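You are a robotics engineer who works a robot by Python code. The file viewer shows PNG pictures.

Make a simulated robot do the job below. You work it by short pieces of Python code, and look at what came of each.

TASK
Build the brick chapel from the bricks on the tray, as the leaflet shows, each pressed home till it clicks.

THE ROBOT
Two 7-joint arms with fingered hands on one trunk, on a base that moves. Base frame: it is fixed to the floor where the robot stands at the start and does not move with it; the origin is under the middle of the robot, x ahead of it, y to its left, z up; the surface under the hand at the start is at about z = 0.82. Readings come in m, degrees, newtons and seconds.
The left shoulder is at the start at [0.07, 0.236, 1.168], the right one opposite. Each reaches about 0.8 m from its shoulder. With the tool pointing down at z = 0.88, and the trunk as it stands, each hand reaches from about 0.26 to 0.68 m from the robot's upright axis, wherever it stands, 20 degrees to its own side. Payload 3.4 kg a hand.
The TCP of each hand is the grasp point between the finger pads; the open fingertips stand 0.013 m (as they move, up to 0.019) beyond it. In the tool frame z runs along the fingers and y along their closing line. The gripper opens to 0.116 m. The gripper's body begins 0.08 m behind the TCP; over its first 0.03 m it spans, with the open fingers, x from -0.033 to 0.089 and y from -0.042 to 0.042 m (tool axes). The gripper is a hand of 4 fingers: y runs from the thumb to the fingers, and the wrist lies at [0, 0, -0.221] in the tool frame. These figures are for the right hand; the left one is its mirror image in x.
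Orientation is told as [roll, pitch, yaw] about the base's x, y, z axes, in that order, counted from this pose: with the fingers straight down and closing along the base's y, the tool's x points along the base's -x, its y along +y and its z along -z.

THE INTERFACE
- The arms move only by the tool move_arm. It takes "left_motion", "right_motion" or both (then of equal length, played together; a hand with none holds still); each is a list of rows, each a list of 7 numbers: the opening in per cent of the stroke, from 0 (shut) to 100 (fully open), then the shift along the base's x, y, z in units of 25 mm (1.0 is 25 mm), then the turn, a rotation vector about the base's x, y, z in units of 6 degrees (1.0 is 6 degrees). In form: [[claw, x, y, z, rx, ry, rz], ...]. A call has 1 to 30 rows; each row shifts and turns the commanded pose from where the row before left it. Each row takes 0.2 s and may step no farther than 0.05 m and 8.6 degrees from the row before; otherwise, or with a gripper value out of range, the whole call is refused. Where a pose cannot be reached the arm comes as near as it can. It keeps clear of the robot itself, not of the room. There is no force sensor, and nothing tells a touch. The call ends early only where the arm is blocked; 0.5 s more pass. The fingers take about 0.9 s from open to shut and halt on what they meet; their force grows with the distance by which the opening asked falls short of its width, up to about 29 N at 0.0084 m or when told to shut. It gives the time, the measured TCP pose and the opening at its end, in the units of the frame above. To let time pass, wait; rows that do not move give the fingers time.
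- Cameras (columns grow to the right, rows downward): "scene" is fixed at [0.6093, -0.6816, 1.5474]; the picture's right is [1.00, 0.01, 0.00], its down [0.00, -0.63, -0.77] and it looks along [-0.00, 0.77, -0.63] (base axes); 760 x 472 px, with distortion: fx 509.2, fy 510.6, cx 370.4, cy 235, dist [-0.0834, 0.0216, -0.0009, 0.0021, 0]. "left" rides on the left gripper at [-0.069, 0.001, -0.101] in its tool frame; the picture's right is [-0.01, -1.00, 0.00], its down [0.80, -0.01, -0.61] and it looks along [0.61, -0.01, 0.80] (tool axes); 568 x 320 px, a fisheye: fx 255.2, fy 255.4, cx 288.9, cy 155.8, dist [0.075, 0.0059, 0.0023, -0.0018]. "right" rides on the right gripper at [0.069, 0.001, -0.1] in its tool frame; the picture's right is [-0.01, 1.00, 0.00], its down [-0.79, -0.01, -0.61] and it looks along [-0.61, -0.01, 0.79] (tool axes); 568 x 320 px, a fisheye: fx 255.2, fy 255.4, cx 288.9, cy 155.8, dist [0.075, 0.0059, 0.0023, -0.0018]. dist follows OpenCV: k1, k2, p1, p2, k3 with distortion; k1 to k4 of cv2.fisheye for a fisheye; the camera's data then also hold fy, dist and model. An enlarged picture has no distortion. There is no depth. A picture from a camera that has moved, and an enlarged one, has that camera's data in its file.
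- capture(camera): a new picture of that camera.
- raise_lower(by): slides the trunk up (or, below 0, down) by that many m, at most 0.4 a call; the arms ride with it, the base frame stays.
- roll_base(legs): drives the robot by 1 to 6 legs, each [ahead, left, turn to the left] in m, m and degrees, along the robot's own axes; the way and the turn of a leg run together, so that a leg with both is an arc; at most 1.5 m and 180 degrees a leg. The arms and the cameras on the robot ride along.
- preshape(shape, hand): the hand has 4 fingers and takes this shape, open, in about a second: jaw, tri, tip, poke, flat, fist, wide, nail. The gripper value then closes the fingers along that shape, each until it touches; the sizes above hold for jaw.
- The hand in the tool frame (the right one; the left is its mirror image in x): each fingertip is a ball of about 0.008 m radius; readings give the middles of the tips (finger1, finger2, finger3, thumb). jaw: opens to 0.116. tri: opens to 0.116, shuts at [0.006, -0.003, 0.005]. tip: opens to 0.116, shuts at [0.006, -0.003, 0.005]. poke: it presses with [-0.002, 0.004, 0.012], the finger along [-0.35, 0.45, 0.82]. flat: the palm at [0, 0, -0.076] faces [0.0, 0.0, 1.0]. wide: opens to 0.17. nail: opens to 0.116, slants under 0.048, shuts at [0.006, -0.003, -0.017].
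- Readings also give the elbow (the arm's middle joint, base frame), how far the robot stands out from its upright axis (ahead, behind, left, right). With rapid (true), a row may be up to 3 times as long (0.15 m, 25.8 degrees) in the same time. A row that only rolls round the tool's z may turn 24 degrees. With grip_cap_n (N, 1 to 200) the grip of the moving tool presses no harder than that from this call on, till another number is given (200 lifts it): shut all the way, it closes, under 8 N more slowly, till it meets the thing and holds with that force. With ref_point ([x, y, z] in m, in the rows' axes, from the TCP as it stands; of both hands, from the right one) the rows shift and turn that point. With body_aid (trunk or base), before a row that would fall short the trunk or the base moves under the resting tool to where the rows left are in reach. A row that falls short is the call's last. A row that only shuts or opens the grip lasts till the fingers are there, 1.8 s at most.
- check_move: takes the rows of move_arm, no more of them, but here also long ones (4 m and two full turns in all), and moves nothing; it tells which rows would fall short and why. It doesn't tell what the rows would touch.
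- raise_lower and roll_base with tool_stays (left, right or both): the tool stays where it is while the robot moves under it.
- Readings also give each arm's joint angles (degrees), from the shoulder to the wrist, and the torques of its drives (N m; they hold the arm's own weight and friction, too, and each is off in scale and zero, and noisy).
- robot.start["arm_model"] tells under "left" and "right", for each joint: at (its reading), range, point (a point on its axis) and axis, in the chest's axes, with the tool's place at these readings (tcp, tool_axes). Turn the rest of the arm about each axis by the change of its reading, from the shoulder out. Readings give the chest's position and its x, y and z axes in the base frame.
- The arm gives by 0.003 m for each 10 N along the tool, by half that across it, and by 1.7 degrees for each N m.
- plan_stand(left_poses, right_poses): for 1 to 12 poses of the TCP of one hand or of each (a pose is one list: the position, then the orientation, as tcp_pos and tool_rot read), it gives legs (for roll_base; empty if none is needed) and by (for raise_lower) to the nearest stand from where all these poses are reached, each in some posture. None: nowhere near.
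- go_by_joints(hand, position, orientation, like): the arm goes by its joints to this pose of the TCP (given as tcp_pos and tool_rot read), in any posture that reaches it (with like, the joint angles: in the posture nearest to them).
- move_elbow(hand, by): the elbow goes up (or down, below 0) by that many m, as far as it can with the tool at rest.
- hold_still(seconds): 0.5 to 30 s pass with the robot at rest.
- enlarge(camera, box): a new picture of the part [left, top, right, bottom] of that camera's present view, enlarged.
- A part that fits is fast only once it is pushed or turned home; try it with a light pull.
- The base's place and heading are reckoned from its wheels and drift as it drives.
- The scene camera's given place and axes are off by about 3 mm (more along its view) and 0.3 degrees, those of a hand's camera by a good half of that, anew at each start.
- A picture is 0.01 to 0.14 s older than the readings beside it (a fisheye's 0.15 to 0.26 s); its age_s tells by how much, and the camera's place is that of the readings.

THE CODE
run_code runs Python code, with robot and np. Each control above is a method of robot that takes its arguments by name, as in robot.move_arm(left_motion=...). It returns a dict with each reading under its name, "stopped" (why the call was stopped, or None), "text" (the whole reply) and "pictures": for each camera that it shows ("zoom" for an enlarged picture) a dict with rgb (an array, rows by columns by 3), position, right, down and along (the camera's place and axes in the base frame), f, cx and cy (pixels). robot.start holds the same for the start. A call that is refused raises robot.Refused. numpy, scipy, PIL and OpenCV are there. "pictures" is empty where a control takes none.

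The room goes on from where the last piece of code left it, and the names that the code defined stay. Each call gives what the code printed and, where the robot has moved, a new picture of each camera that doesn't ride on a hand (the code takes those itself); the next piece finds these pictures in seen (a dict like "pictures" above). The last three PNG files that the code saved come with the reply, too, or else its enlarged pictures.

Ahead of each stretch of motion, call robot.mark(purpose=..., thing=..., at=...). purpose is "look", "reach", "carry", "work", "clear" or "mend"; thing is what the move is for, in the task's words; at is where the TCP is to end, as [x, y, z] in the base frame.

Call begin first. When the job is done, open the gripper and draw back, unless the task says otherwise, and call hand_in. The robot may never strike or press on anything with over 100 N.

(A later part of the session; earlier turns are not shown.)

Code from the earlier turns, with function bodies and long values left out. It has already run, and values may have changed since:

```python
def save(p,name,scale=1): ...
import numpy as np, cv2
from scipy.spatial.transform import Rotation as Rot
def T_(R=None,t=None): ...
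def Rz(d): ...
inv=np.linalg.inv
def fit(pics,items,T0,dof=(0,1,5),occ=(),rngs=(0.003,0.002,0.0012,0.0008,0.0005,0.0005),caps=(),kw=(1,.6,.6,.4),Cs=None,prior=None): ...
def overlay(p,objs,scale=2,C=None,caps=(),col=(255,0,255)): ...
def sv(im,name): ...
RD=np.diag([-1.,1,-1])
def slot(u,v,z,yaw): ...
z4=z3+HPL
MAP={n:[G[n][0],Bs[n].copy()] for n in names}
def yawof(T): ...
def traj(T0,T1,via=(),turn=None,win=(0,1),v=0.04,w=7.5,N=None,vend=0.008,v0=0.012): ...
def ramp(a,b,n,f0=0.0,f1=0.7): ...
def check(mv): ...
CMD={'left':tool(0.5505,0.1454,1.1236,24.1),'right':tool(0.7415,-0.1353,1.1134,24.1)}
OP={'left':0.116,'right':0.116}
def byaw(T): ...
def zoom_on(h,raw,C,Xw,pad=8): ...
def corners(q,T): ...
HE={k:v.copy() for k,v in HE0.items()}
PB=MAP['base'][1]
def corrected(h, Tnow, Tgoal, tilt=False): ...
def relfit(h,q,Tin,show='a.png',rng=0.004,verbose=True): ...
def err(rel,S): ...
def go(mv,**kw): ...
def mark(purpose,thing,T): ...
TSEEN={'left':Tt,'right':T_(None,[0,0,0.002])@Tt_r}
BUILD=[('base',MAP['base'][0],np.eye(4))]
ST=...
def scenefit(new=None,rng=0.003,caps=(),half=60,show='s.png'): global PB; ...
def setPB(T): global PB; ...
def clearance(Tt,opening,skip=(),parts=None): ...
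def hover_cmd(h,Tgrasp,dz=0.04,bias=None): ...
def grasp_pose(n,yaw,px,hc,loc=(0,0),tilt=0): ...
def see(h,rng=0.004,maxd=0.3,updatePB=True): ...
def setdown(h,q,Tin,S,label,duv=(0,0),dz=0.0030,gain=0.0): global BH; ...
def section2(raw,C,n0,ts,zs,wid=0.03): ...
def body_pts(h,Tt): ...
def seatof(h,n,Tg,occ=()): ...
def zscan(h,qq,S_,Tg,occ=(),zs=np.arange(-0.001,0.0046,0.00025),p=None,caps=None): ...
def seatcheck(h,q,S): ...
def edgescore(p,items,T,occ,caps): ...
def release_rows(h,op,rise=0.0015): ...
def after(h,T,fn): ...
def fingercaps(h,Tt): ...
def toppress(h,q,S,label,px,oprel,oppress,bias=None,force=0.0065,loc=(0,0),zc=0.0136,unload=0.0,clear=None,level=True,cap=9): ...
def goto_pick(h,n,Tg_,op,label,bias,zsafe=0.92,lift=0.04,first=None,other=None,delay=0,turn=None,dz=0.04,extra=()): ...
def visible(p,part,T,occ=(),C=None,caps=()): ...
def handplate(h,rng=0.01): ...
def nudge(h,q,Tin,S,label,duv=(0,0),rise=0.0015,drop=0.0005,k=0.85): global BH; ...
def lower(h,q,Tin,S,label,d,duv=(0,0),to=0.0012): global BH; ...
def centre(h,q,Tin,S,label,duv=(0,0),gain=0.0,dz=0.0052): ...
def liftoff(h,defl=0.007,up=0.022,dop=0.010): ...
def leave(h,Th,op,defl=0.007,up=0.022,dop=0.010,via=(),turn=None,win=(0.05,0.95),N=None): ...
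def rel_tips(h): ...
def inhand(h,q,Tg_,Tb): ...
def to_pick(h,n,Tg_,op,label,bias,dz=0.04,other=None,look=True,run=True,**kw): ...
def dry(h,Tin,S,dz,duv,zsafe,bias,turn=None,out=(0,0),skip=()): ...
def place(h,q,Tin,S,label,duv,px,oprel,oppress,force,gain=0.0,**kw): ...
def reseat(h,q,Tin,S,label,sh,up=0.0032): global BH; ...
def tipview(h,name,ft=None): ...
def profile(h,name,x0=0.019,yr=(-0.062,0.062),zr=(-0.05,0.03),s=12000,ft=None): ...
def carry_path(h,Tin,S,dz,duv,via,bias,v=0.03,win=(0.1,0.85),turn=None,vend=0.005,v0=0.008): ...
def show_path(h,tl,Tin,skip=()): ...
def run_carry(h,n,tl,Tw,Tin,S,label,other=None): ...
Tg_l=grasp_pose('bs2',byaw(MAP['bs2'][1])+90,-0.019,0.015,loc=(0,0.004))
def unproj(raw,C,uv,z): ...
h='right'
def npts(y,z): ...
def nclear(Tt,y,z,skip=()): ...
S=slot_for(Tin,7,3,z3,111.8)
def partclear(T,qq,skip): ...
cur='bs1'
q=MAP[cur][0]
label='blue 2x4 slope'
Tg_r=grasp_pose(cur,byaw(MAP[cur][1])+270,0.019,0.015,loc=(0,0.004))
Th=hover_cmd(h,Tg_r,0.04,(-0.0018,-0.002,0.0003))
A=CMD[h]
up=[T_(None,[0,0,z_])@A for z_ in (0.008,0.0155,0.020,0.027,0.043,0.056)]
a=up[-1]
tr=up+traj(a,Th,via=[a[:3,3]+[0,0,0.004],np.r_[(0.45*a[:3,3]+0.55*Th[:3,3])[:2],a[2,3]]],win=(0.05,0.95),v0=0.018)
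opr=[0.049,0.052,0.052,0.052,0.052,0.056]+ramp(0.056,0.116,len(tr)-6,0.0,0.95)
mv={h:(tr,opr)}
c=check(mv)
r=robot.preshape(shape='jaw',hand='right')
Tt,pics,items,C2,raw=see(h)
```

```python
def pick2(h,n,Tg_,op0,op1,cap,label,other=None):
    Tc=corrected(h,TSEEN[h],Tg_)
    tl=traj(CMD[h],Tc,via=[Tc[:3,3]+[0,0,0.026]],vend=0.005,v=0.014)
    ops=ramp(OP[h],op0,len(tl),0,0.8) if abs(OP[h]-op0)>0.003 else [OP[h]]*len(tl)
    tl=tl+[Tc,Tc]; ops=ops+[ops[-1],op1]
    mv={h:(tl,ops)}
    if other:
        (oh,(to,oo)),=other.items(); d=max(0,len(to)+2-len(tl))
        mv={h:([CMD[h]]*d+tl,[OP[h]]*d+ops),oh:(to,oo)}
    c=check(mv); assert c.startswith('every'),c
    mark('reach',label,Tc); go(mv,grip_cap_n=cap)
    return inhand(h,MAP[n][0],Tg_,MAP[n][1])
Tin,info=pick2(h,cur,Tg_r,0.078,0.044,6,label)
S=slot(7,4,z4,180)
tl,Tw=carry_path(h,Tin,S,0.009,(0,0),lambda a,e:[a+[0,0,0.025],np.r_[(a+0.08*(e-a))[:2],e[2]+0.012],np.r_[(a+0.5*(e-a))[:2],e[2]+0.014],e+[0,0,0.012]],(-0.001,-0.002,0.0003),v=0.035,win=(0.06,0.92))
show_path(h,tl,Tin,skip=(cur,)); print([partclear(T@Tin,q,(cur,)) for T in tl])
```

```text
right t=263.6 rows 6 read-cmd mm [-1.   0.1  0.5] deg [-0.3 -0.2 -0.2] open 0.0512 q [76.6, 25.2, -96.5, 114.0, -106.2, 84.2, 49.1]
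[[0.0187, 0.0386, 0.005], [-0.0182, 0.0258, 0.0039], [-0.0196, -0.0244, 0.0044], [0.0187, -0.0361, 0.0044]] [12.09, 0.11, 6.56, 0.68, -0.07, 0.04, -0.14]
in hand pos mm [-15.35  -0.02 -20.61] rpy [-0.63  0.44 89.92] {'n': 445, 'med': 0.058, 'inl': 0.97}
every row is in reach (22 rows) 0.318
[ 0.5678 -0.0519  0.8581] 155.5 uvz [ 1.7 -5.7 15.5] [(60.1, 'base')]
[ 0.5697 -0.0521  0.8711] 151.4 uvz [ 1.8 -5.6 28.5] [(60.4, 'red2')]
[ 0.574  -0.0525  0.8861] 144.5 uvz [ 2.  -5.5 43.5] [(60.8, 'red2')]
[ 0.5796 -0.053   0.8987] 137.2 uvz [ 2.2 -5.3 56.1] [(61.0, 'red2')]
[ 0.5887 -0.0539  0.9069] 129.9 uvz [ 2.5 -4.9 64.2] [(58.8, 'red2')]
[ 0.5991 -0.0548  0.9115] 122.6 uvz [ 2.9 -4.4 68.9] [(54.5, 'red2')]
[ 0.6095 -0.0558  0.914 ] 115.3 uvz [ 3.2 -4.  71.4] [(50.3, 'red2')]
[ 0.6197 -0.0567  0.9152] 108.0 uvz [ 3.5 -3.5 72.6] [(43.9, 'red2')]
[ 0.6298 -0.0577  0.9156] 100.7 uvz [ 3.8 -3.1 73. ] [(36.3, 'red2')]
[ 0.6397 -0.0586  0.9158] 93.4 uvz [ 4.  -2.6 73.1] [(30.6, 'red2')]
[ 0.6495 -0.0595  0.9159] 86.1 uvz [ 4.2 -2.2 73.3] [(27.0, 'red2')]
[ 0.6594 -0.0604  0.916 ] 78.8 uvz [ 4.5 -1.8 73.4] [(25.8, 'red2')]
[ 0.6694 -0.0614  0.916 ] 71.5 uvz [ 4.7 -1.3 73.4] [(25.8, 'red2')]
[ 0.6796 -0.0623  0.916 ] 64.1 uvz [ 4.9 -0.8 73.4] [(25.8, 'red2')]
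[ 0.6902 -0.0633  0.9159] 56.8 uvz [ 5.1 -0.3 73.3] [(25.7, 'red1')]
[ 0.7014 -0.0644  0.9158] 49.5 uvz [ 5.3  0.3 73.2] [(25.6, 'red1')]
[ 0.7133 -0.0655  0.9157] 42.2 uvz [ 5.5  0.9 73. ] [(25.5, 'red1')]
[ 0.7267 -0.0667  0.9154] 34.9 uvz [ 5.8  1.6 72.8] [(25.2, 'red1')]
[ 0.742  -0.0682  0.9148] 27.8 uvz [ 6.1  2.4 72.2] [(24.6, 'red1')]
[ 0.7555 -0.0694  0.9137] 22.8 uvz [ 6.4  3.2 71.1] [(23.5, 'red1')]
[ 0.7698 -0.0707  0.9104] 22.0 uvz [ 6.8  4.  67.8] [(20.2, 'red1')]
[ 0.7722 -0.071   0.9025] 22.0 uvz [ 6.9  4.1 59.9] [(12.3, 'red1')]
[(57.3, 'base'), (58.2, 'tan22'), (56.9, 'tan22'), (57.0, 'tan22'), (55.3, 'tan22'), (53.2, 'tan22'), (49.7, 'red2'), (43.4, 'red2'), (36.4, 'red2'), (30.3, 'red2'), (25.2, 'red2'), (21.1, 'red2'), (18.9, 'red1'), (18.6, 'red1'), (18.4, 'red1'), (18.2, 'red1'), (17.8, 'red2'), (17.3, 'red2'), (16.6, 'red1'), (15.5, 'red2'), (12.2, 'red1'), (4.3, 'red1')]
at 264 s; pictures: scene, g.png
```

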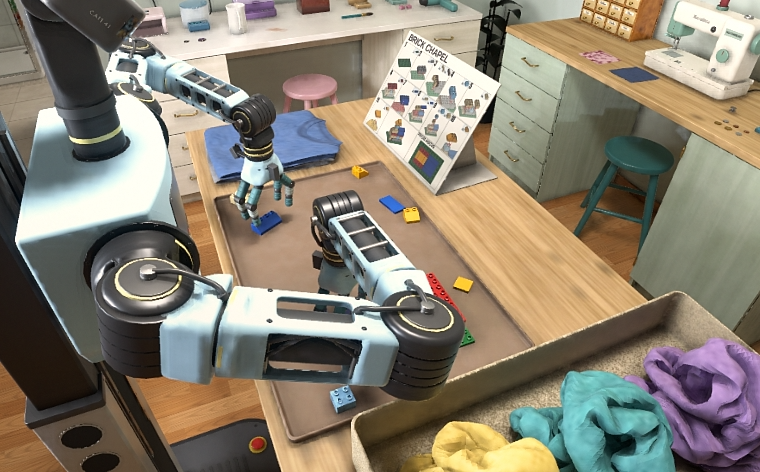

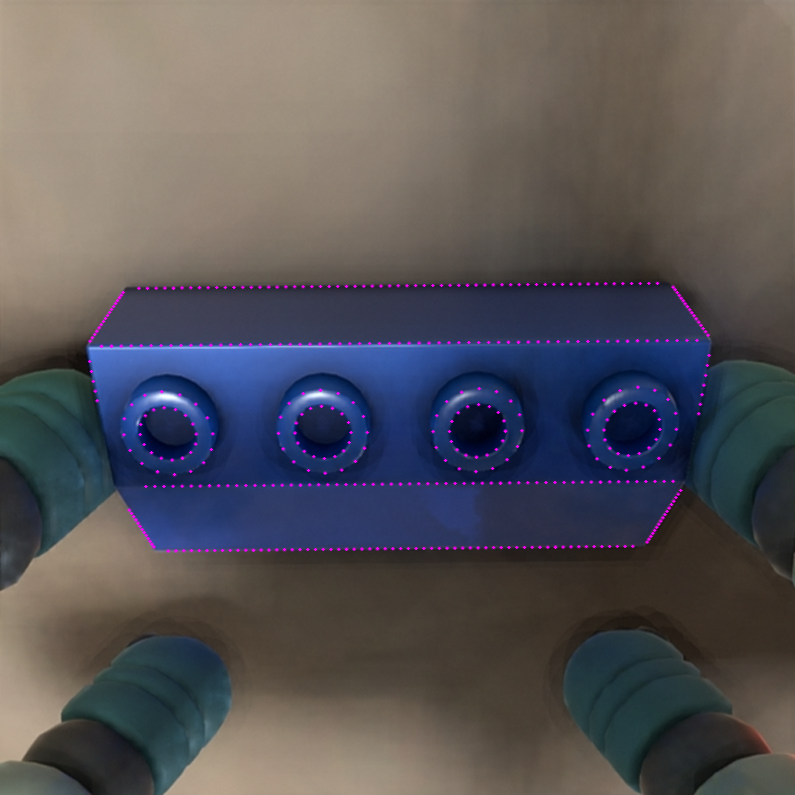

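```python
Tg,Tin,rel=run_carry(h,cur,tl,Tw,Tin,S,label)
```

```text
right t=268.5 rows 22 read-cmd mm [-2.1 -0.2  0.2] deg [-0.3  0.1  0.1] open 0.0499 q [80.5, 30.4, -83.6, 83.0, -98.2, 90.7, 144.2]
build {'n': 2828, 'med': 0.078, 'inl': 0.85} tcp-cmd mm [-0.42 -1.1  -0.46] rot [ 0.24  0.33 -0.25]
held {'n': 444, 'med': 0.047, 'inl': 0.98} in hand pos mm [-15.48   0.03 -20.28] rpy [-0.39  0.66 89.76]
off slot (u,v,z) mm [-0.86  0.66  8.63] rot deg [ 0.17 -0.32 -0.4 ]
[14.99, 0.65, 6.37, 0.15, -0.1, 0.02, -0.05] [[0.0187, 0.0386, 0.005], [-0.0192, 0.0217, 0.0025], [-0.0191, -0.0206, 0.0029], [0.0187, -0.0361, 0.0044]]
at 269 s; pictures: scene, a.png
```

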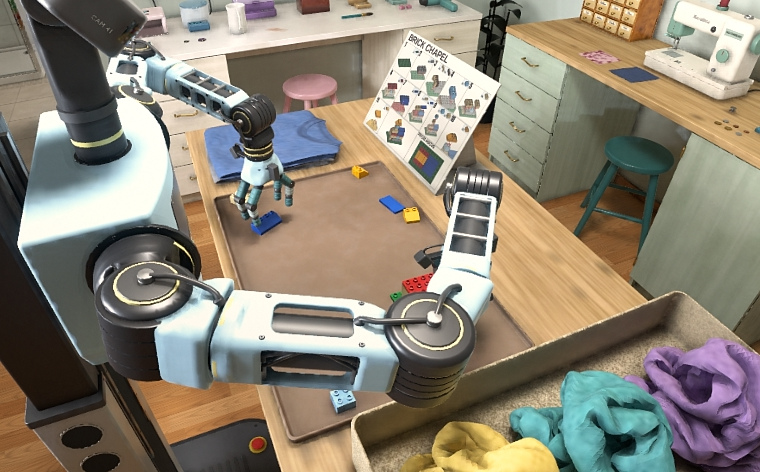

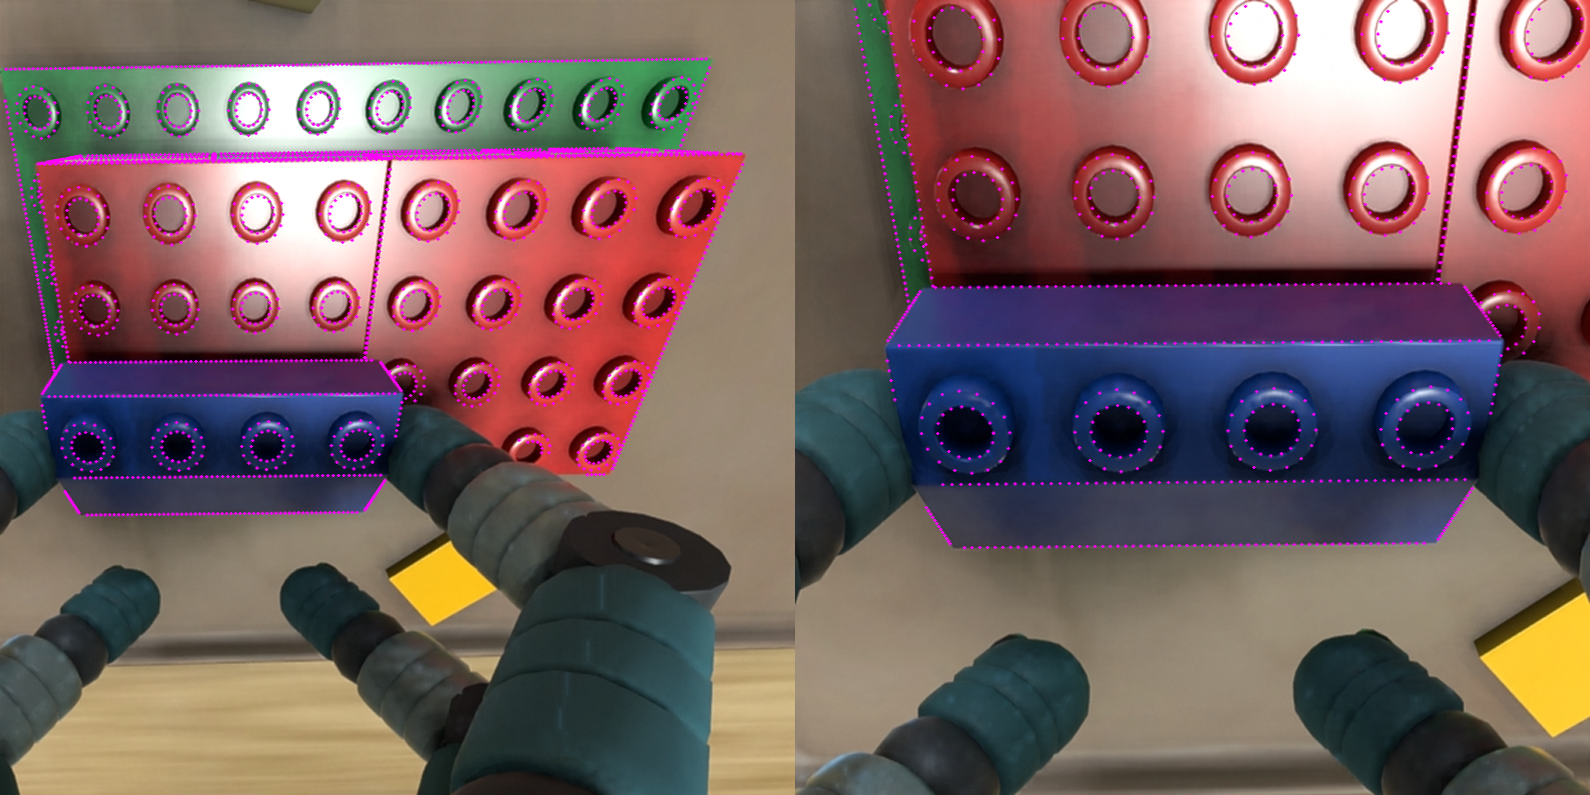

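```python
Tg,T,zz=place(h,q,Tin,S,label,(0,0),0.019,0.076,0.030,0.0075,gain=0.0,loc=(0,0.005),zc=0.019,clear=0.0045)
```

```text
right t=269.5 rows 2 read-cmd mm [-1.8  0.  -0.2] deg [-0.3  0.1  0.1] open 0.0499 q [80.3, 30.5, -83.8, 83.0, -98.5, 90.4, 143.6]
build {'n': 2859, 'med': 0.076, 'inl': 0.86} tcp-cmd mm [-0.54 -1.16 -0.71] rot [ 0.2   0.19 -0.06]
held {'n': 444, 'med': 0.048, 'inl': 0.97} in hand pos mm [-15.46   0.02 -20.33] rpy [-0.4   0.69 89.75]
off slot (u,v,z) mm [ 0.14 -0.05  4.87] rot deg [ 0.3  -0.44  0.17]
right t=270.1 rows 2 read-cmd mm [-2.2  0.2  3.2] deg [-0.2  0.1  0.1] open 0.05 q [80.0, 30.4, -83.9, 82.9, -98.6, 90.1, 143.6]
build {'n': 2856, 'med': 0.08, 'inl': 0.86} tcp-cmd mm [-0.41 -1.23  1.88] rot [ 0.24  0.18 -0.12]
held {'n': 446, 'med': 0.044, 'inl': 0.97} in hand pos mm [-15.3   -0.03 -19.79] rpy [-0.91  0.59 89.6 ]
off slot (u,v,z) mm [0.2  0.24 3.32] rot deg [ 0.83 -0.3  -0.03]
[11.73, -0.14, 5.23, 0.09, 0.06, -0.1, -0.11]
right t=274.4 rows 11 read-cmd mm [-1.7 -0.2  5.4] deg [-0.3  0.2  0.2] open 0.026 q [80.9, 30.4, -83.2, 83.1, -97.8, 91.5, 143.7]
build {'n': 2617, 'med': 0.112, 'inl': 0.73} tcp-cmd mm [-1.1  -0.07  6.04] rot [ 0.18  0.19 -0.13]
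height scan: best 4.50 mm score at 0/1/2/3/4: [1.94 1.85 1.86 1.69 1.98] n 233
in hand pos mm [-13.74  -1.54 -31.97] rpy [-0.11  0.24 89.65]
[9.85, 0.97, 2.96, -1.09, -0.29, 0.08, -0.1] [[0.0193, 0.0149, 0.0014], [-0.0193, 0.0211, 0.0041], [-0.0192, -0.0217, 0.0043], [0.0191, -0.0161, 0.0016]]
at 274 s; pictures: scene, a.png, b.png
```

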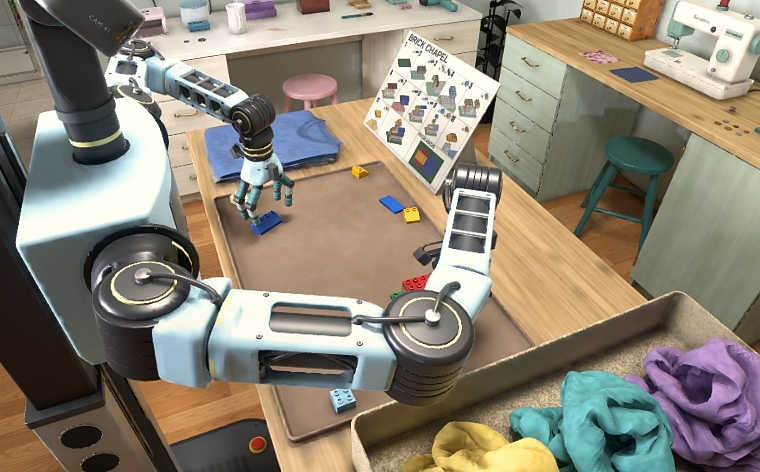

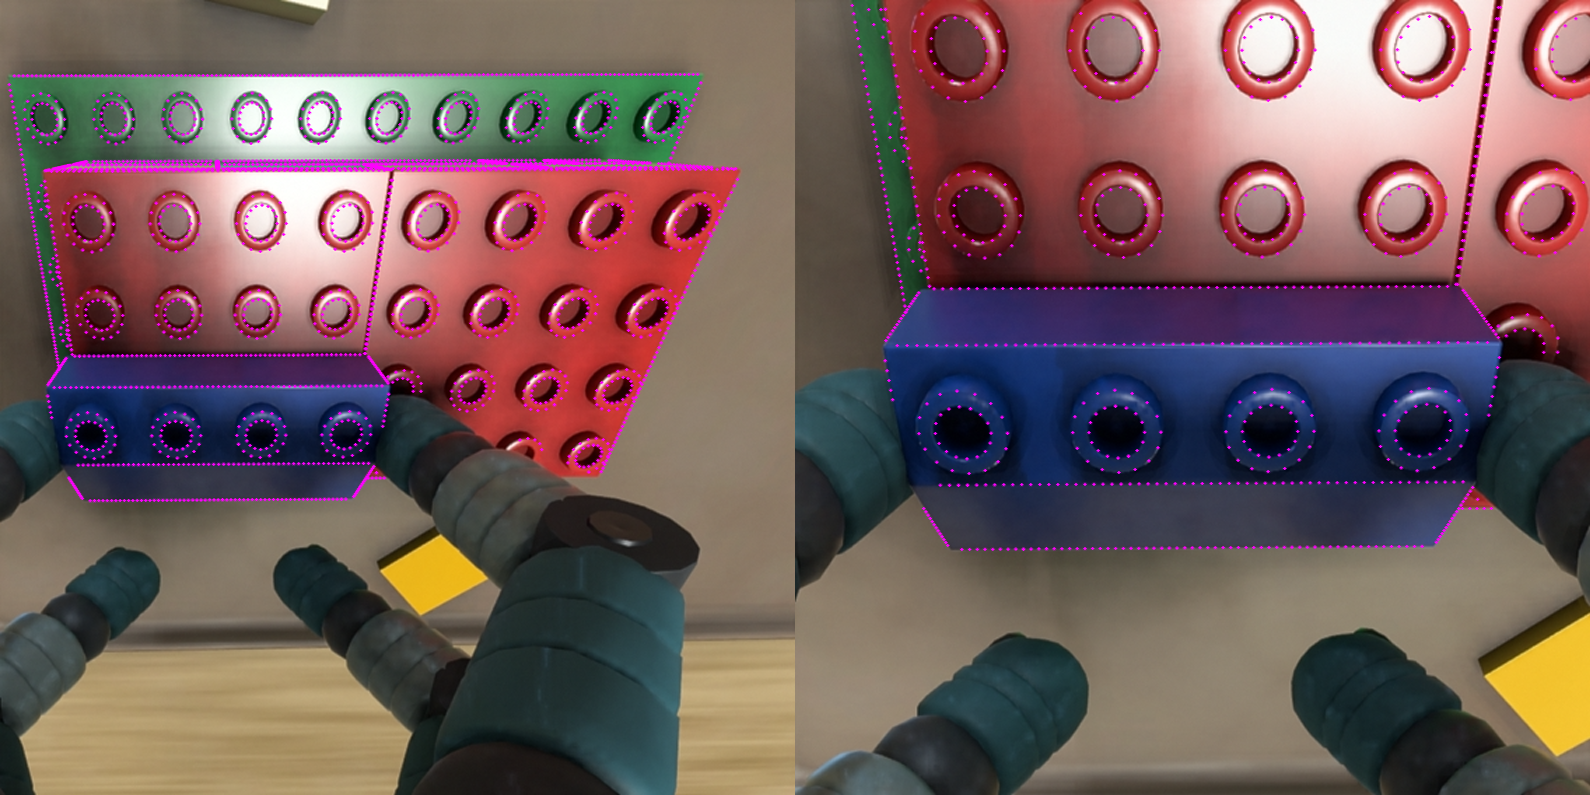

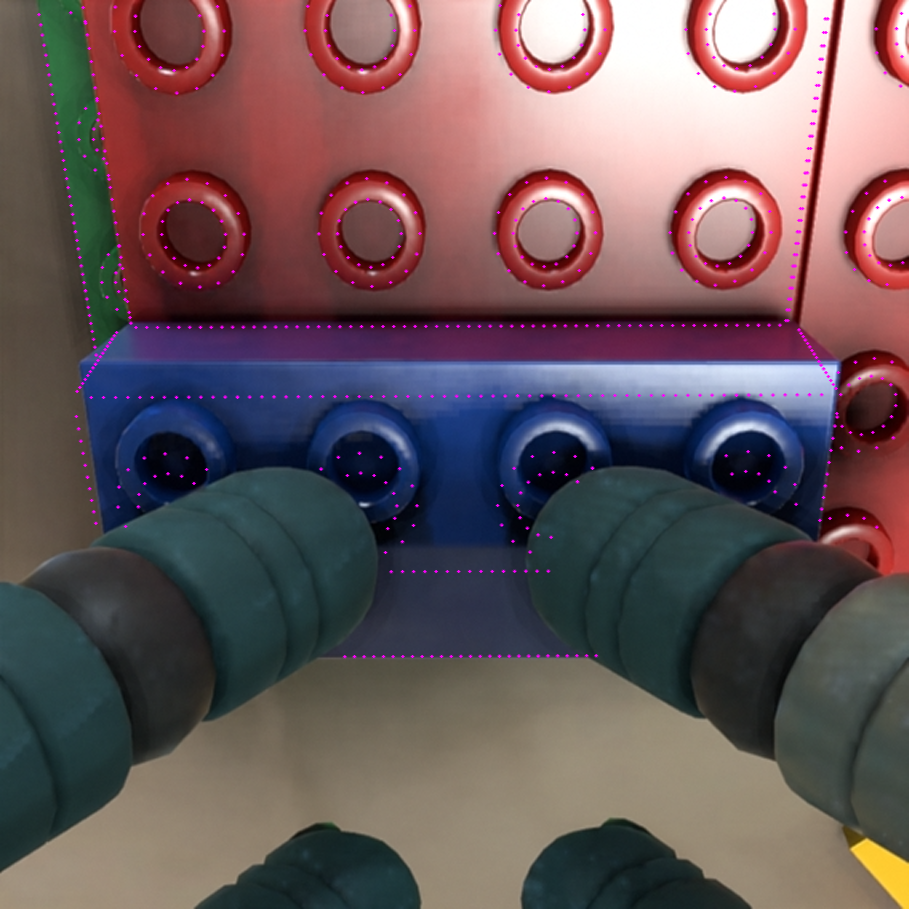

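```python
Tg,_,_,_=relfit(h,None,None,rng=0.003,show=None,extra=[(q,T_(None,[0,0,0.002])@S)])
raw=robot.capture(camera=h)['pictures'][h]; C=HE[h]; caps=fingercaps(h,np.eye(4))
p=zoom_on(h,raw,C,corners(q,Tg@S),pad=10); occ=[(qq,Tg@S_) for n,qq,S_ in BUILD]
res=[]
for dz,tl_ in [(0,0),(0.002,0),(0.003,-4),(0.003,-8),(0.0045,-8),(0.0045,-4),(0.002,-6)]:
    T0=Tg@T_(None,[0,0,dz])@S@T_(Rot.from_euler('x',tl_,degrees=True).as_matrix())
    T,i=fit([p],[(q,np.eye(4))],T0,dof=range(6),occ=occ,caps=caps,rngs=(0.0015,0.001,0.0007,0.0005,0.0004,0.0003),kw=(1,.5,.8,0))
    print(dz,tl_,i,end=' '); err(inv(Tg)@T,S); res.append((i['inl']*i['n'],T))
T=max(res,key=lambda a:a[0])[1]
sv(overlay(p,[(q,T)]+occ,1.6,caps=caps),'b.png')
```

```text
build {'n': 2924, 'med': 0.078, 'inl': 0.87} tcp-cmd mm [-0.65 -0.41  3.7 ] rot [ 0.07  0.39 -0.07]
0 0 {'n': 164, 'med': 0.077, 'inl': 0.71} off slot (u,v,z) mm [-0.18 -0.    2.54] rot deg [ 1.63  0.16 -0.48]
0.002 0 {'n': 138, 'med': 0.113, 'inl': 0.67} off slot (u,v,z) mm [-0.42  0.55  1.68] rot deg [0.02 1.73 0.32]
0.003 -4 {'n': 241, 'med': 0.045, 'inl': 0.9} off slot (u,v,z) mm [0.05 0.41 1.65] rot deg [ 6.79  0.96 -0.09]
0.003 -8 {'n': 241, 'med': 0.045, 'inl': 0.9} off slot (u,v,z) mm [0.05 0.41 1.65] rot deg [ 6.79  0.96 -0.09]
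0.0045 -8 {'n': 241, 'med': 0.045, 'inl': 0.9} off slot (u,v,z) mm [0.05 0.41 1.65] rot deg [ 6.79  0.96 -0.09]
0.0045 -4 {'n': 217, 'med': 0.11, 'inl': 0.68} off slot (u,v,z) mm [-0.17  0.27  1.88] rot deg [ 5.32  1.89 -0.4 ]
0.002 -6 {'n': 241, 'med': 0.045, 'inl': 0.9} off slot (u,v,z) mm [0.05 0.41 1.65] rot deg [ 6.79  0.96 -0.09]
at 274 s; pictures: b.png
```

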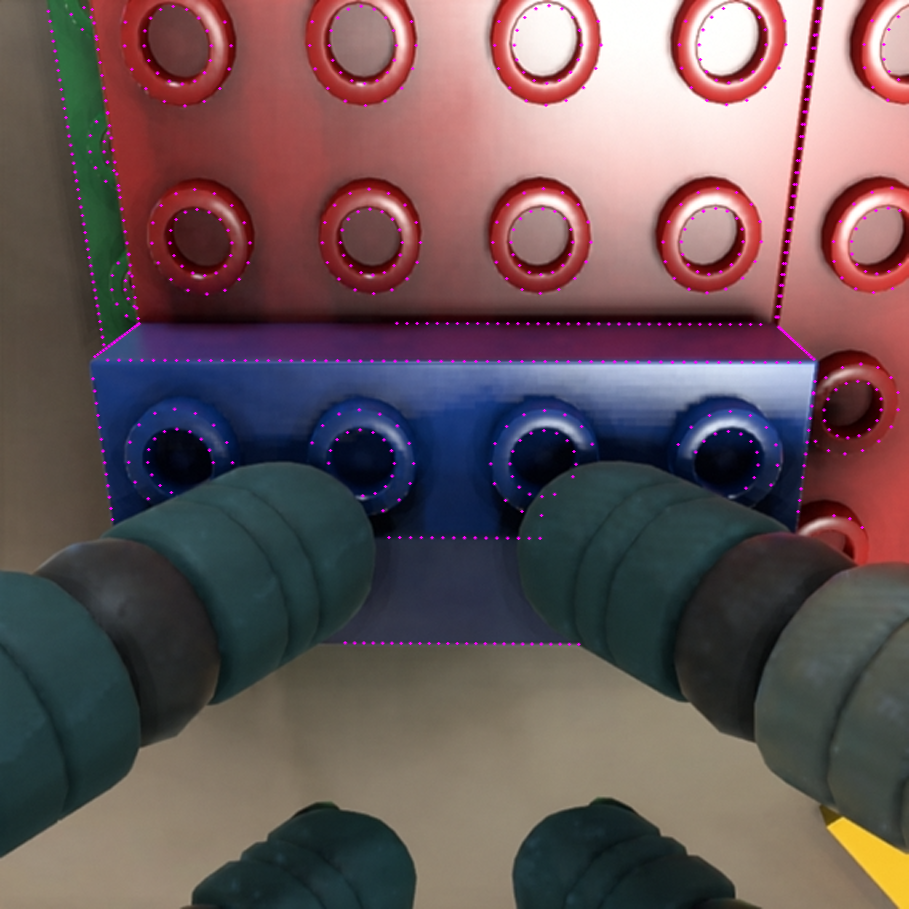

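```python
def fit6(h,q,S,starts=((0,0),(0.002,0),(0.0035,0),(0.002,-6),(0.001,-3)),show='b.png',ax='x',re=True):
    Tg,_,_,_=relfit(h,None,None,rng=0.003,show=None,extra=[(q,T_(None,[0,0,0.002])@S)])
    if re: Tg,_,_,_=relfit(h,None,None,rng=0.003,show=None,extra=[(q,T_(None,[0,0,0.002])@S)])
    raw=robot.capture(camera=h)['pictures'][h]; C=HE[h]; caps=fingercaps(h,np.eye(4))
    p=zoom_on(h,raw,C,corners(q,Tg@S),pad=10); occ=[(qq,Tg@S_) for n,qq,S_ in BUILD if S_ is not S]; res=[]
    for dz,tl_ in starts:
        T0=Tg@T_(None,[0,0,dz])@S@T_(Rot.from_euler(ax,tl_,degrees=True).as_matrix())
        try: T,i=fit([p],[(q,np.eye(4))],T0,dof=range(6),occ=occ,caps=caps,rngs=(0.0015,0.001,0.0007,0.0005,0.0004,0.0003),kw=(1,.5,.8,0))
        except Exception as ex: continue
        res.append((i['inl']*i['n'],T,i))
    _,T,i=max(res,key=lambda a:a[0]); print(i,end=' '); d,r_=err(inv(Tg)@T,S)
    if show: sv(overlay(p,[(q,T)]+occ,1.6,caps=caps),show)
    print(ST[h+'_joint torques'],ST[h+'_fingertips'])
    return Tg,T,d,r_
def push(h,depth,label,shift=(0,0),exp=0.005,op=None,**kw):
    Tc=T_(None,PB[:3,:3]@np.array([shift[0],shift[1],-depth]))@CMD[h]
    tl=traj(CMD[h],Tc,v=0.004,vend=0.002,v0=0.003)
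    mark('work',label,Tc); go({h:(tl+[Tc],OP[h] if op is None else op)},**kw)
    TSEEN[h]=T_(None,[0,0,exp])@TSEEN[h]
push(h,0.010,label,shift=(0,0.0015),exp=0.008)
Tg,T,d,r_=fit6(h,q,S)
```

```text
right t=275.8 rows 4 read-cmd mm [-4.3  1.7 14.2] deg [-0.6  0.6 -0.1] open 0.0268 q [80.8, 29.5, -83.1, 81.4, -97.6, 91.8, 143.1]
build {'n': 2886, 'med': 0.078, 'inl': 0.83} tcp-cmd mm [-2.39  0.33 14.31] rot [-0.16  0.67 -0.22]
build {'n': 2884, 'med': 0.078, 'inl': 0.85} tcp-cmd mm [-2.42  0.35 14.3 ] rot [-0.16  0.66 -0.22]
{'n': 249, 'med': 0.047, 'inl': 0.85} off slot (u,v,z) mm [0.14 0.42 1.44] rot deg [ 7.01  0.23 -0.03]
[-1.28, 0.74, -4.18, -1.25, -0.42, -0.34, -0.16] [[0.0193, 0.0149, 0.0014], [-0.0187, 0.0232, 0.004], [-0.0193, -0.0234, 0.0053], [0.0193, -0.0171, 0.0031]]
at 276 s; pictures: scene, b.png
```

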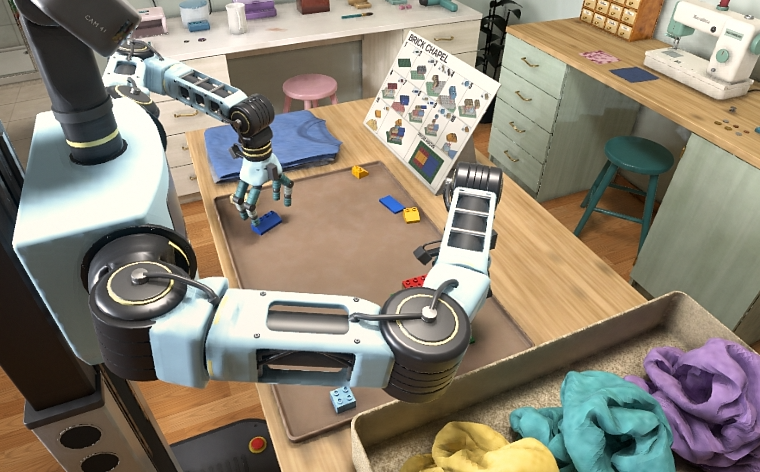

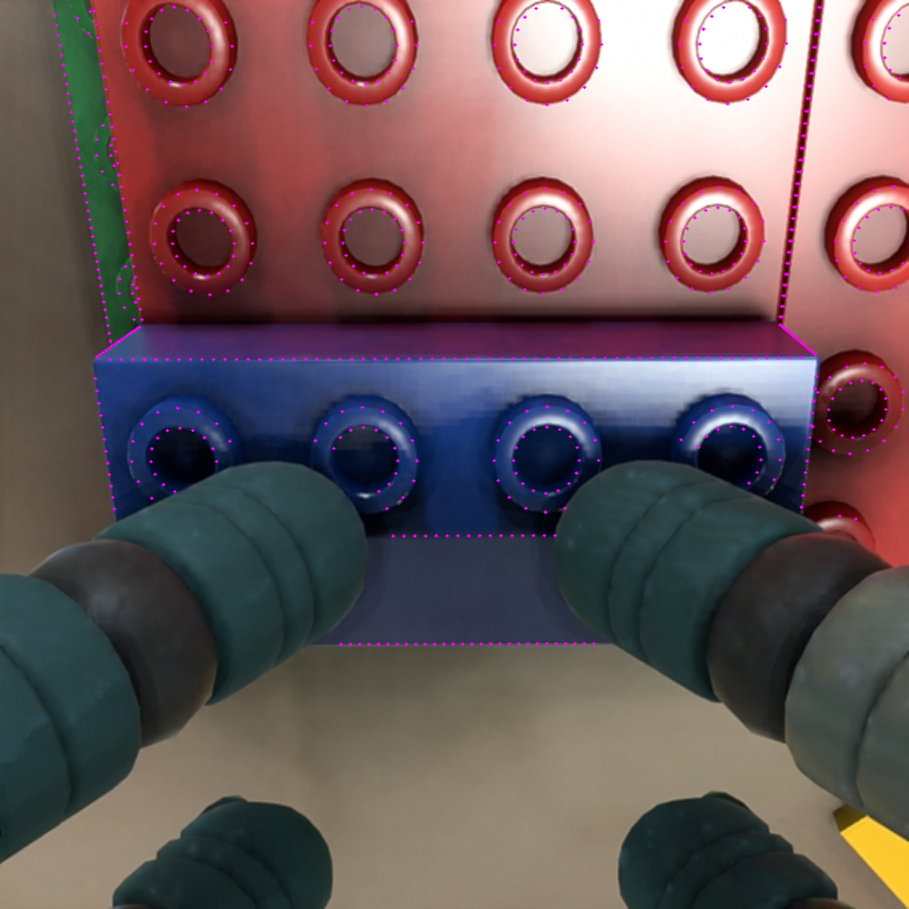

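```python
push(h,0.004,label,shift=(0,0.0015),exp=0.003)
Tg,T,d,r_=fit6(h,q,S,re=False)
```

```text
right t=277.0 rows 3 read-cmd mm [-5.2  2.6 19.5] deg [-0.7  0.9  0. ] open 0.0279 q [80.8, 28.9, -83.1, 80.3, -97.4, 91.9, 142.5]
build {'n': 2892, 'med': 0.077, 'inl': 0.84} tcp-cmd mm [-3.23  1.39 17.88] rot [-0.3   0.98 -0.22]
{'n': 259, 'med': 0.053, 'inl': 0.85} off slot (u,v,z) mm [0.26 0.42 0.8 ] rot deg [4.97 0.01 0.05]
[-3.97, 1.32, -6.21, -1.7, -0.81, -0.2, -0.2] [[0.0183, 0.0139, 0.0012], [-0.0187, 0.0232, 0.004], [-0.0193, -0.0234, 0.0053], [0.0189, -0.0177, 0.0031]]
at 277 s; pictures: scene, b.png
```

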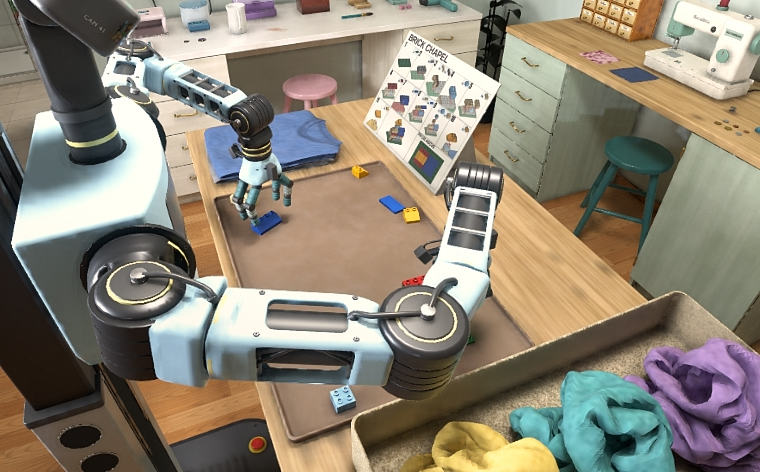

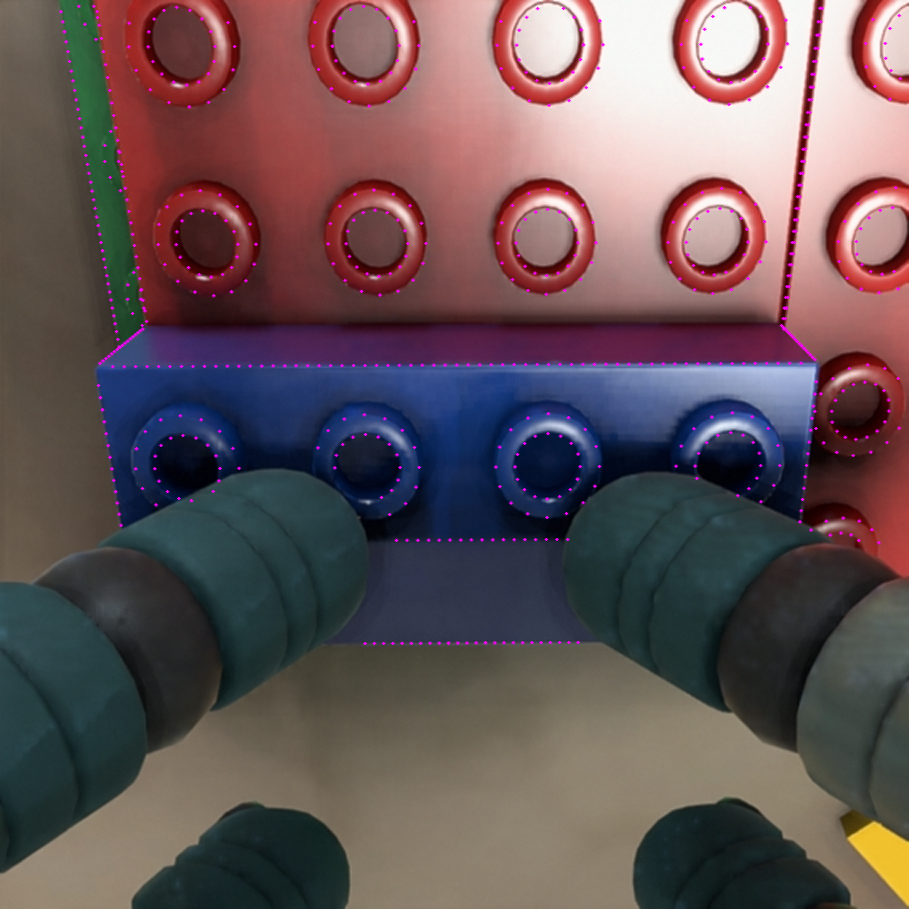

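```python
push(h,0.002,label,shift=(0,0.0025),exp=0.0015)
Tg,T,d,r_=fit6(h,q,S,re=False)
```

```text
right t=277.7 rows 2 read-cmd mm [-5.   2.6 20.1] deg [-0.6  1.   0. ] open 0.0285 q [80.7, 28.7, -83.1, 79.5, -97.3, 91.8, 141.9]
build {'n': 2849, 'med': 0.083, 'inl': 0.83} tcp-cmd mm [-3.83  0.97 19.3 ] rot [-0.26  1.07 -0.22]
{'n': 260, 'med': 0.05, 'inl': 0.84} off slot (u,v,z) mm [ 0.24  0.28 -0.26] rot deg [ 0.61 -0.02  0.01]
[-4.66, 2.46, -6.14, -2.28, -1.45, -0.33, -0.23] [[0.0189, 0.0148, 0.0021], [-0.0187, 0.0232, 0.004], [-0.0193, -0.0234, 0.0053], [0.0189, -0.0177, 0.0031]]
at 278 s; pictures: scene, b.png
```

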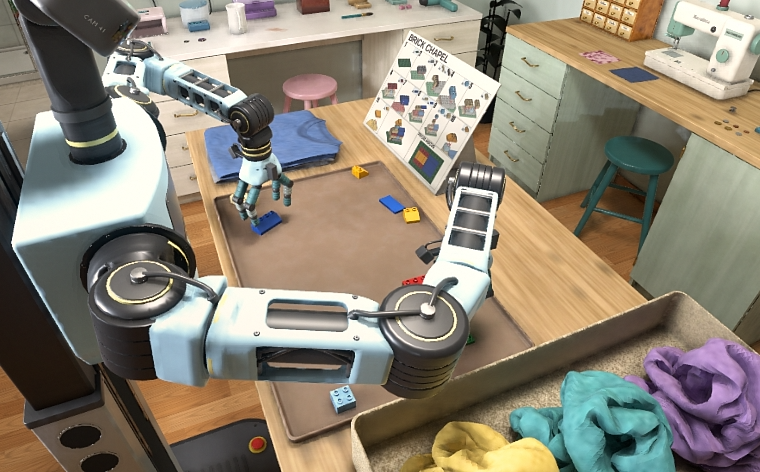

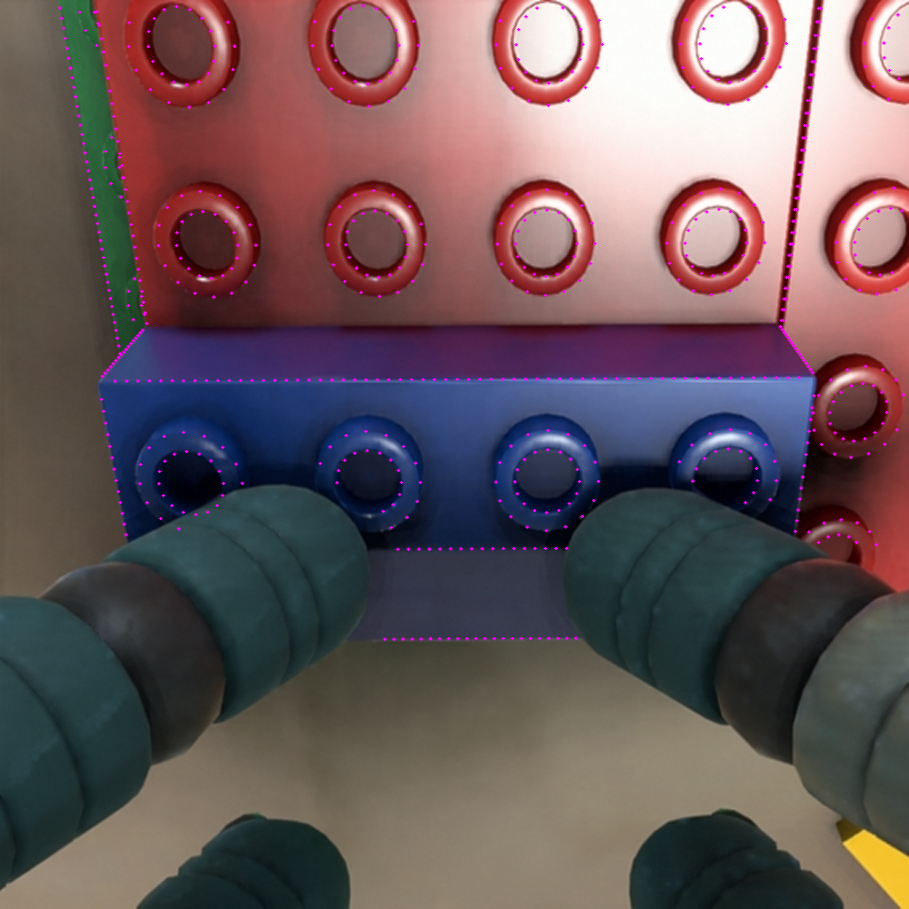

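```python
BUILD.append((cur,q,S)); setPB(PB)
def unload_rows(h,bias,op,up=0.024,margin=0.001):
    D=TSEEN[h][:3,3]-CMD[h][:3,3]-np.array(bias); A=CMD[h]; n=2 if D[2]>0.012 else 1
    tl=[T_(None,D*(k/n)-[0,0,margin*k/n])@A for k in range(1,n+1)]; a=tl[-1]
    tl+=[T_(None,[0,0,z_])@a for z_ in (0.003,0.003+0.4*up,0.003+up)]
    return tl,[OP[h]]*n+[OP[h]+0.5*(op-OP[h]),op,op]
PARK=T_(Rz(112)@RD,[0.603,-0.243,0.985])
tr,opr=unload_rows(h,(-0.0005,-0.0011,-0.0005),0.040)
a=tr[-1]; t2=traj(a,PARK,via=[a[:3,3]+[0,0,0.012]],win=(0.03,0.97),v0=0.018)
tr+=t2; opr+=ramp(0.040,0.046,len(t2),0.1,0.5)
print([float(clearance(T,o)[0][0]) for T,o in zip(tr,opr)])
mv={h:(tr,opr)}; c=check(mv); print(c); assert c.startswith('every')
mark('clear',label,PARK); go(mv)
Tp,i1=scenefit(rng=0.005,half=70)
Tt,pics,items,C2,raw=see('left',updatePB=False)
```

```text
[-12.4, -3.0, -0.0, 9.6, 24.0, 35.2, 40.3, 44.7, 49.0, 54.6, 61.9, 70.7, 81.1, 91.0, 101.1, 114.3, 121.8, 124.8, 126.8]
every row is in reach (19 rows)
right t=282.1 rows 19 read-cmd mm [-2.6 -1.4 -1.2] deg [-0.1  0.1 -0. ] open 0.0453 q [82.3, 73.0, -71.5, 143.7, -82.4, 98.5, 73.0]
plate moved pos mm [-0.7  -3.55  0.  ] rpy [0.   0.   0.72] {'n': 3652, 'med': 0.124, 'inl': 0.69}
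seen ['bs2'] med px 0.24 tcp-cmd mm [-1.97  0.41  0.13] rot [-0.06  0.02  0.14]
at 282 s; pictures: scene, s.png
```

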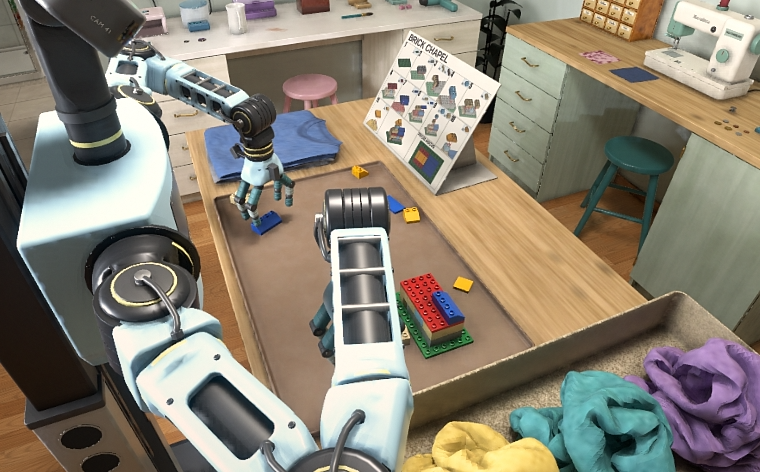

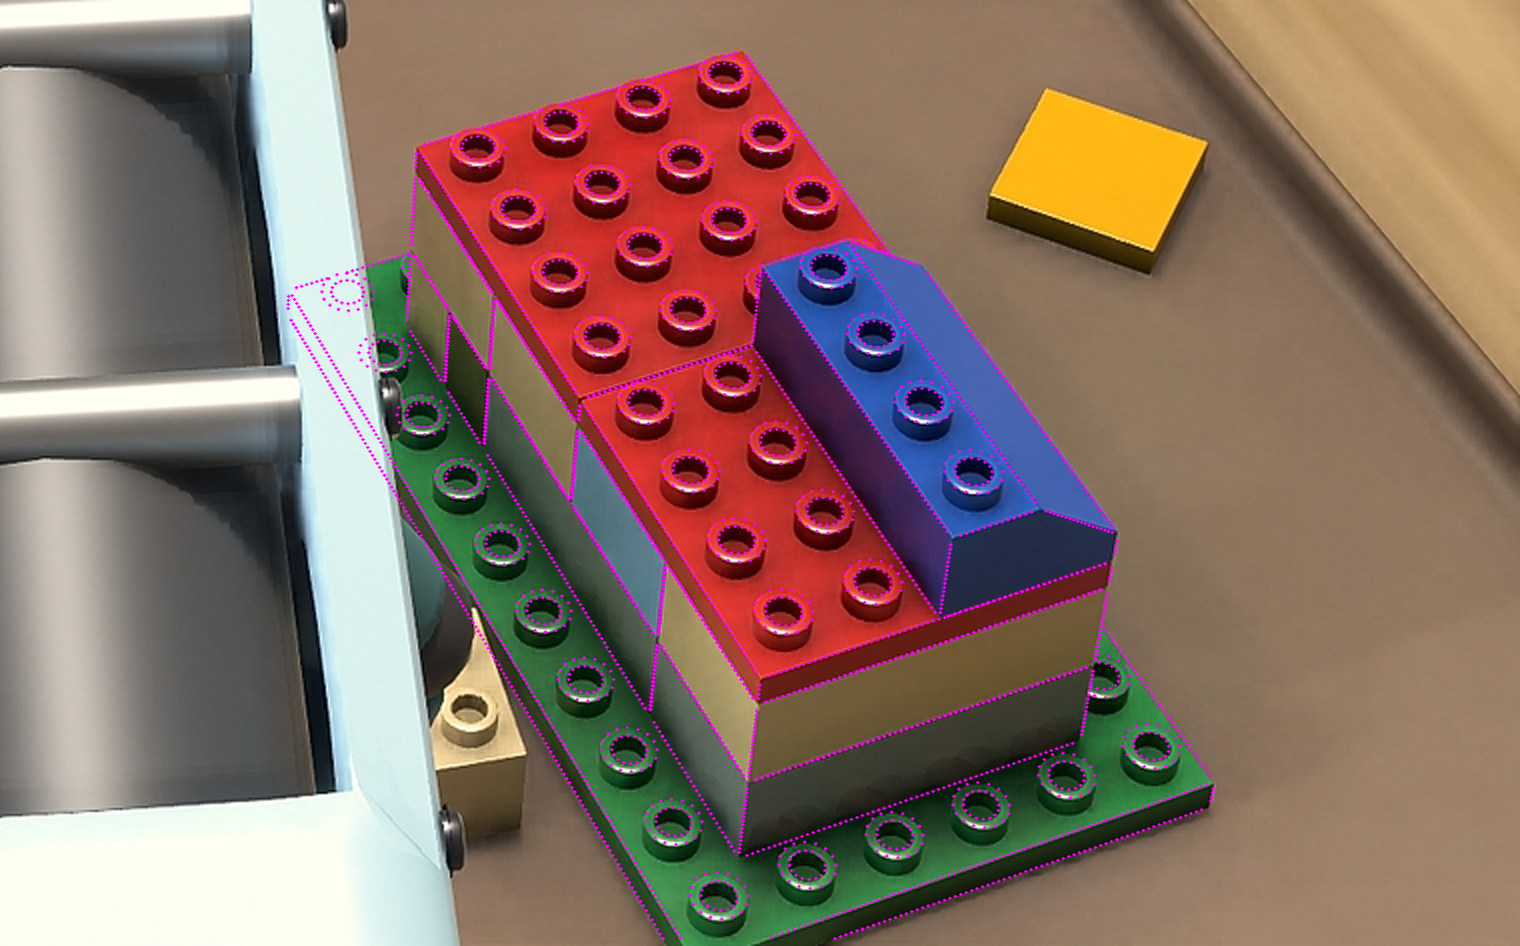

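```python
setPB(Tp)
h='left'; cur='bs2'; q=MAP[cur][0]
Tin,info=pick2(h,cur,Tg_l,0.076,0.044,6,label)
S=slot(7,2,z4,0)
tl,Tw=carry_path(h,Tin,S,0.010,(0,-0.004),lambda a,e:[a+[0.003,0,0.02],np.r_[(a+0.15*(e-a))[:2],a[2]+0.045],np.r_[(a+0.55*(e-a))[:2],e[2]+0.03],np.r_[(a+0.9*(e-a))[:2],e[2]+0.028],e+[0,0,0.018]],(0.0006,-0.0015,0.0004),v=0.04,win=(0.04,0.85))
show_path(h,tl,Tin,skip=(cur,)); print([partclear(T@Tin,q,(cur,)) for T in tl])
```

```text
left t=284.6 rows 6 read-cmd mm [-1.6 -1.1  1.6] deg [-0.   0.  -0.1] open 0.0519 q [51.9, 87.9, -75.5, 140.7, -109.5, 76.3, 81.4]
[[-0.0184, 0.039, 0.0052], [0.0193, 0.0259, 0.0037], [0.0193, -0.0263, 0.003], [-0.0172, -0.0363, 0.0041]] [4.59, 4.71, 4.05, 1.88, -0.1, -0.06, -0.09]
in hand pos mm [ 14.71   0.86 -19.42] rpy [ -0.29  -0.71 -89.83] {'n': 445, 'med': 0.054, 'inl': 0.96}
every row is in reach (22 rows) 0.178
[0.3961 0.2096 0.8563] 140.6 uvz [-19.  -10.2  14.8] [(69.9, 'tan4')]
[0.4098 0.1962 0.8695] 137.2 uvz [-18.   -9.7  28.1] [(92.0, 'tan4')]
[0.4287 0.1765 0.88  ] 130.6 uvz [-16.4  -8.9  38.6] [(120.4, 'tan4')]
[0.4465 0.1585 0.888 ] 123.4 uvz [-15.   -8.2  46.5] [(142.4, 'tan4')]
[0.4625 0.1426 0.8945] 116.1 uvz [-13.7  -7.6  53. ] [(162.0, 'tan4')]
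[0.4772 0.1279 0.9002] 108.8 uvz [-12.5  -7.   58.8] [(180.1, 'tan4')]
[0.4913 0.114  0.9054] 101.5 uvz [-11.4  -6.4  64. ] [(167.7, 'base')]
[0.5049 0.1006 0.9104] 94.3 uvz [-10.2  -5.8  69. ] [(151.7, 'base')]
[0.5183 0.0874 0.9149] 87.0 uvz [-9.1 -5.2 73.5] [(135.3, 'red2')]
[0.5317 0.0743 0.9189] 79.7 uvz [-8.  -4.7 77.5] [(121.0, 'red2')]
[0.5451 0.061  0.9224] 72.4 uvz [-6.8 -4.1 81. ] [(107.7, 'red2')]
[0.5589 0.0475 0.9254] 65.1 uvz [-5.7 -3.6 84. ] [(96.7, 'red2')]
[0.573  0.0336 0.9279] 57.9 uvz [-4.4 -3.  86.5] [(80.5, 'red2')]
[0.5879 0.0189 0.9298] 50.6 uvz [-3.1 -2.4 88.4] [(64.6, 'red2')]
[0.6039 0.0032 0.931 ] 43.3 uvz [-1.7 -1.8 89.6] [(51.8, 'red2')]
[ 0.6216 -0.0141  0.9312] 36.0 uvz [-0.2 -1.2 89.8] [(46.4, 'red2')]
[ 0.642  -0.0343  0.9306] 28.8 uvz [ 1.6 -0.5 89.2] [(42.9, 'red2')]
[ 0.6609 -0.0529  0.9296] 23.6 uvz [ 3.2  0.2 88.2] [(40.1, 'red1')]
[ 0.6811 -0.0728  0.9274] 22.5 uvz [ 4.8  0.9 86. ] [(31.5, 'bs1')]
[ 0.6987 -0.0901  0.922 ] 22.5 uvz [ 6.3  1.5 80.6] [(20.8, 'bs1')]
[ 0.7065 -0.0977  0.9106] 22.5 uvz [ 6.9  1.7 69.2] [(10.3, 'bs1')]
[ 0.7066 -0.0978  0.9022] 22.5 uvz [ 6.9  1.8 60.8] [(7.7, 'bs1')]
[(64.0, 'tan4'), (83.9, 'tan4'), (112.2, 'tan4'), (136.0, 'tan4'), (155.4, 'tan4'), (173.7, 'tan4'), (185.3, 'base'), (166.3, 'base'), (148.4, 'base'), (131.9, 'base'), (117.1, 'base'), (100.4, 'red2'), (82.3, 'red2'), (62.1, 'red2'), (44.9, 'red2'), (37.2, 'red2'), (34.6, 'red2'), (31.8, 'bs1'), (21.4, 'bs1'), (10.3, 'bs1'), (4.2, 'bs1'), (4.1, 'bs1')]
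at 285 s; pictures: scene, g.png
```

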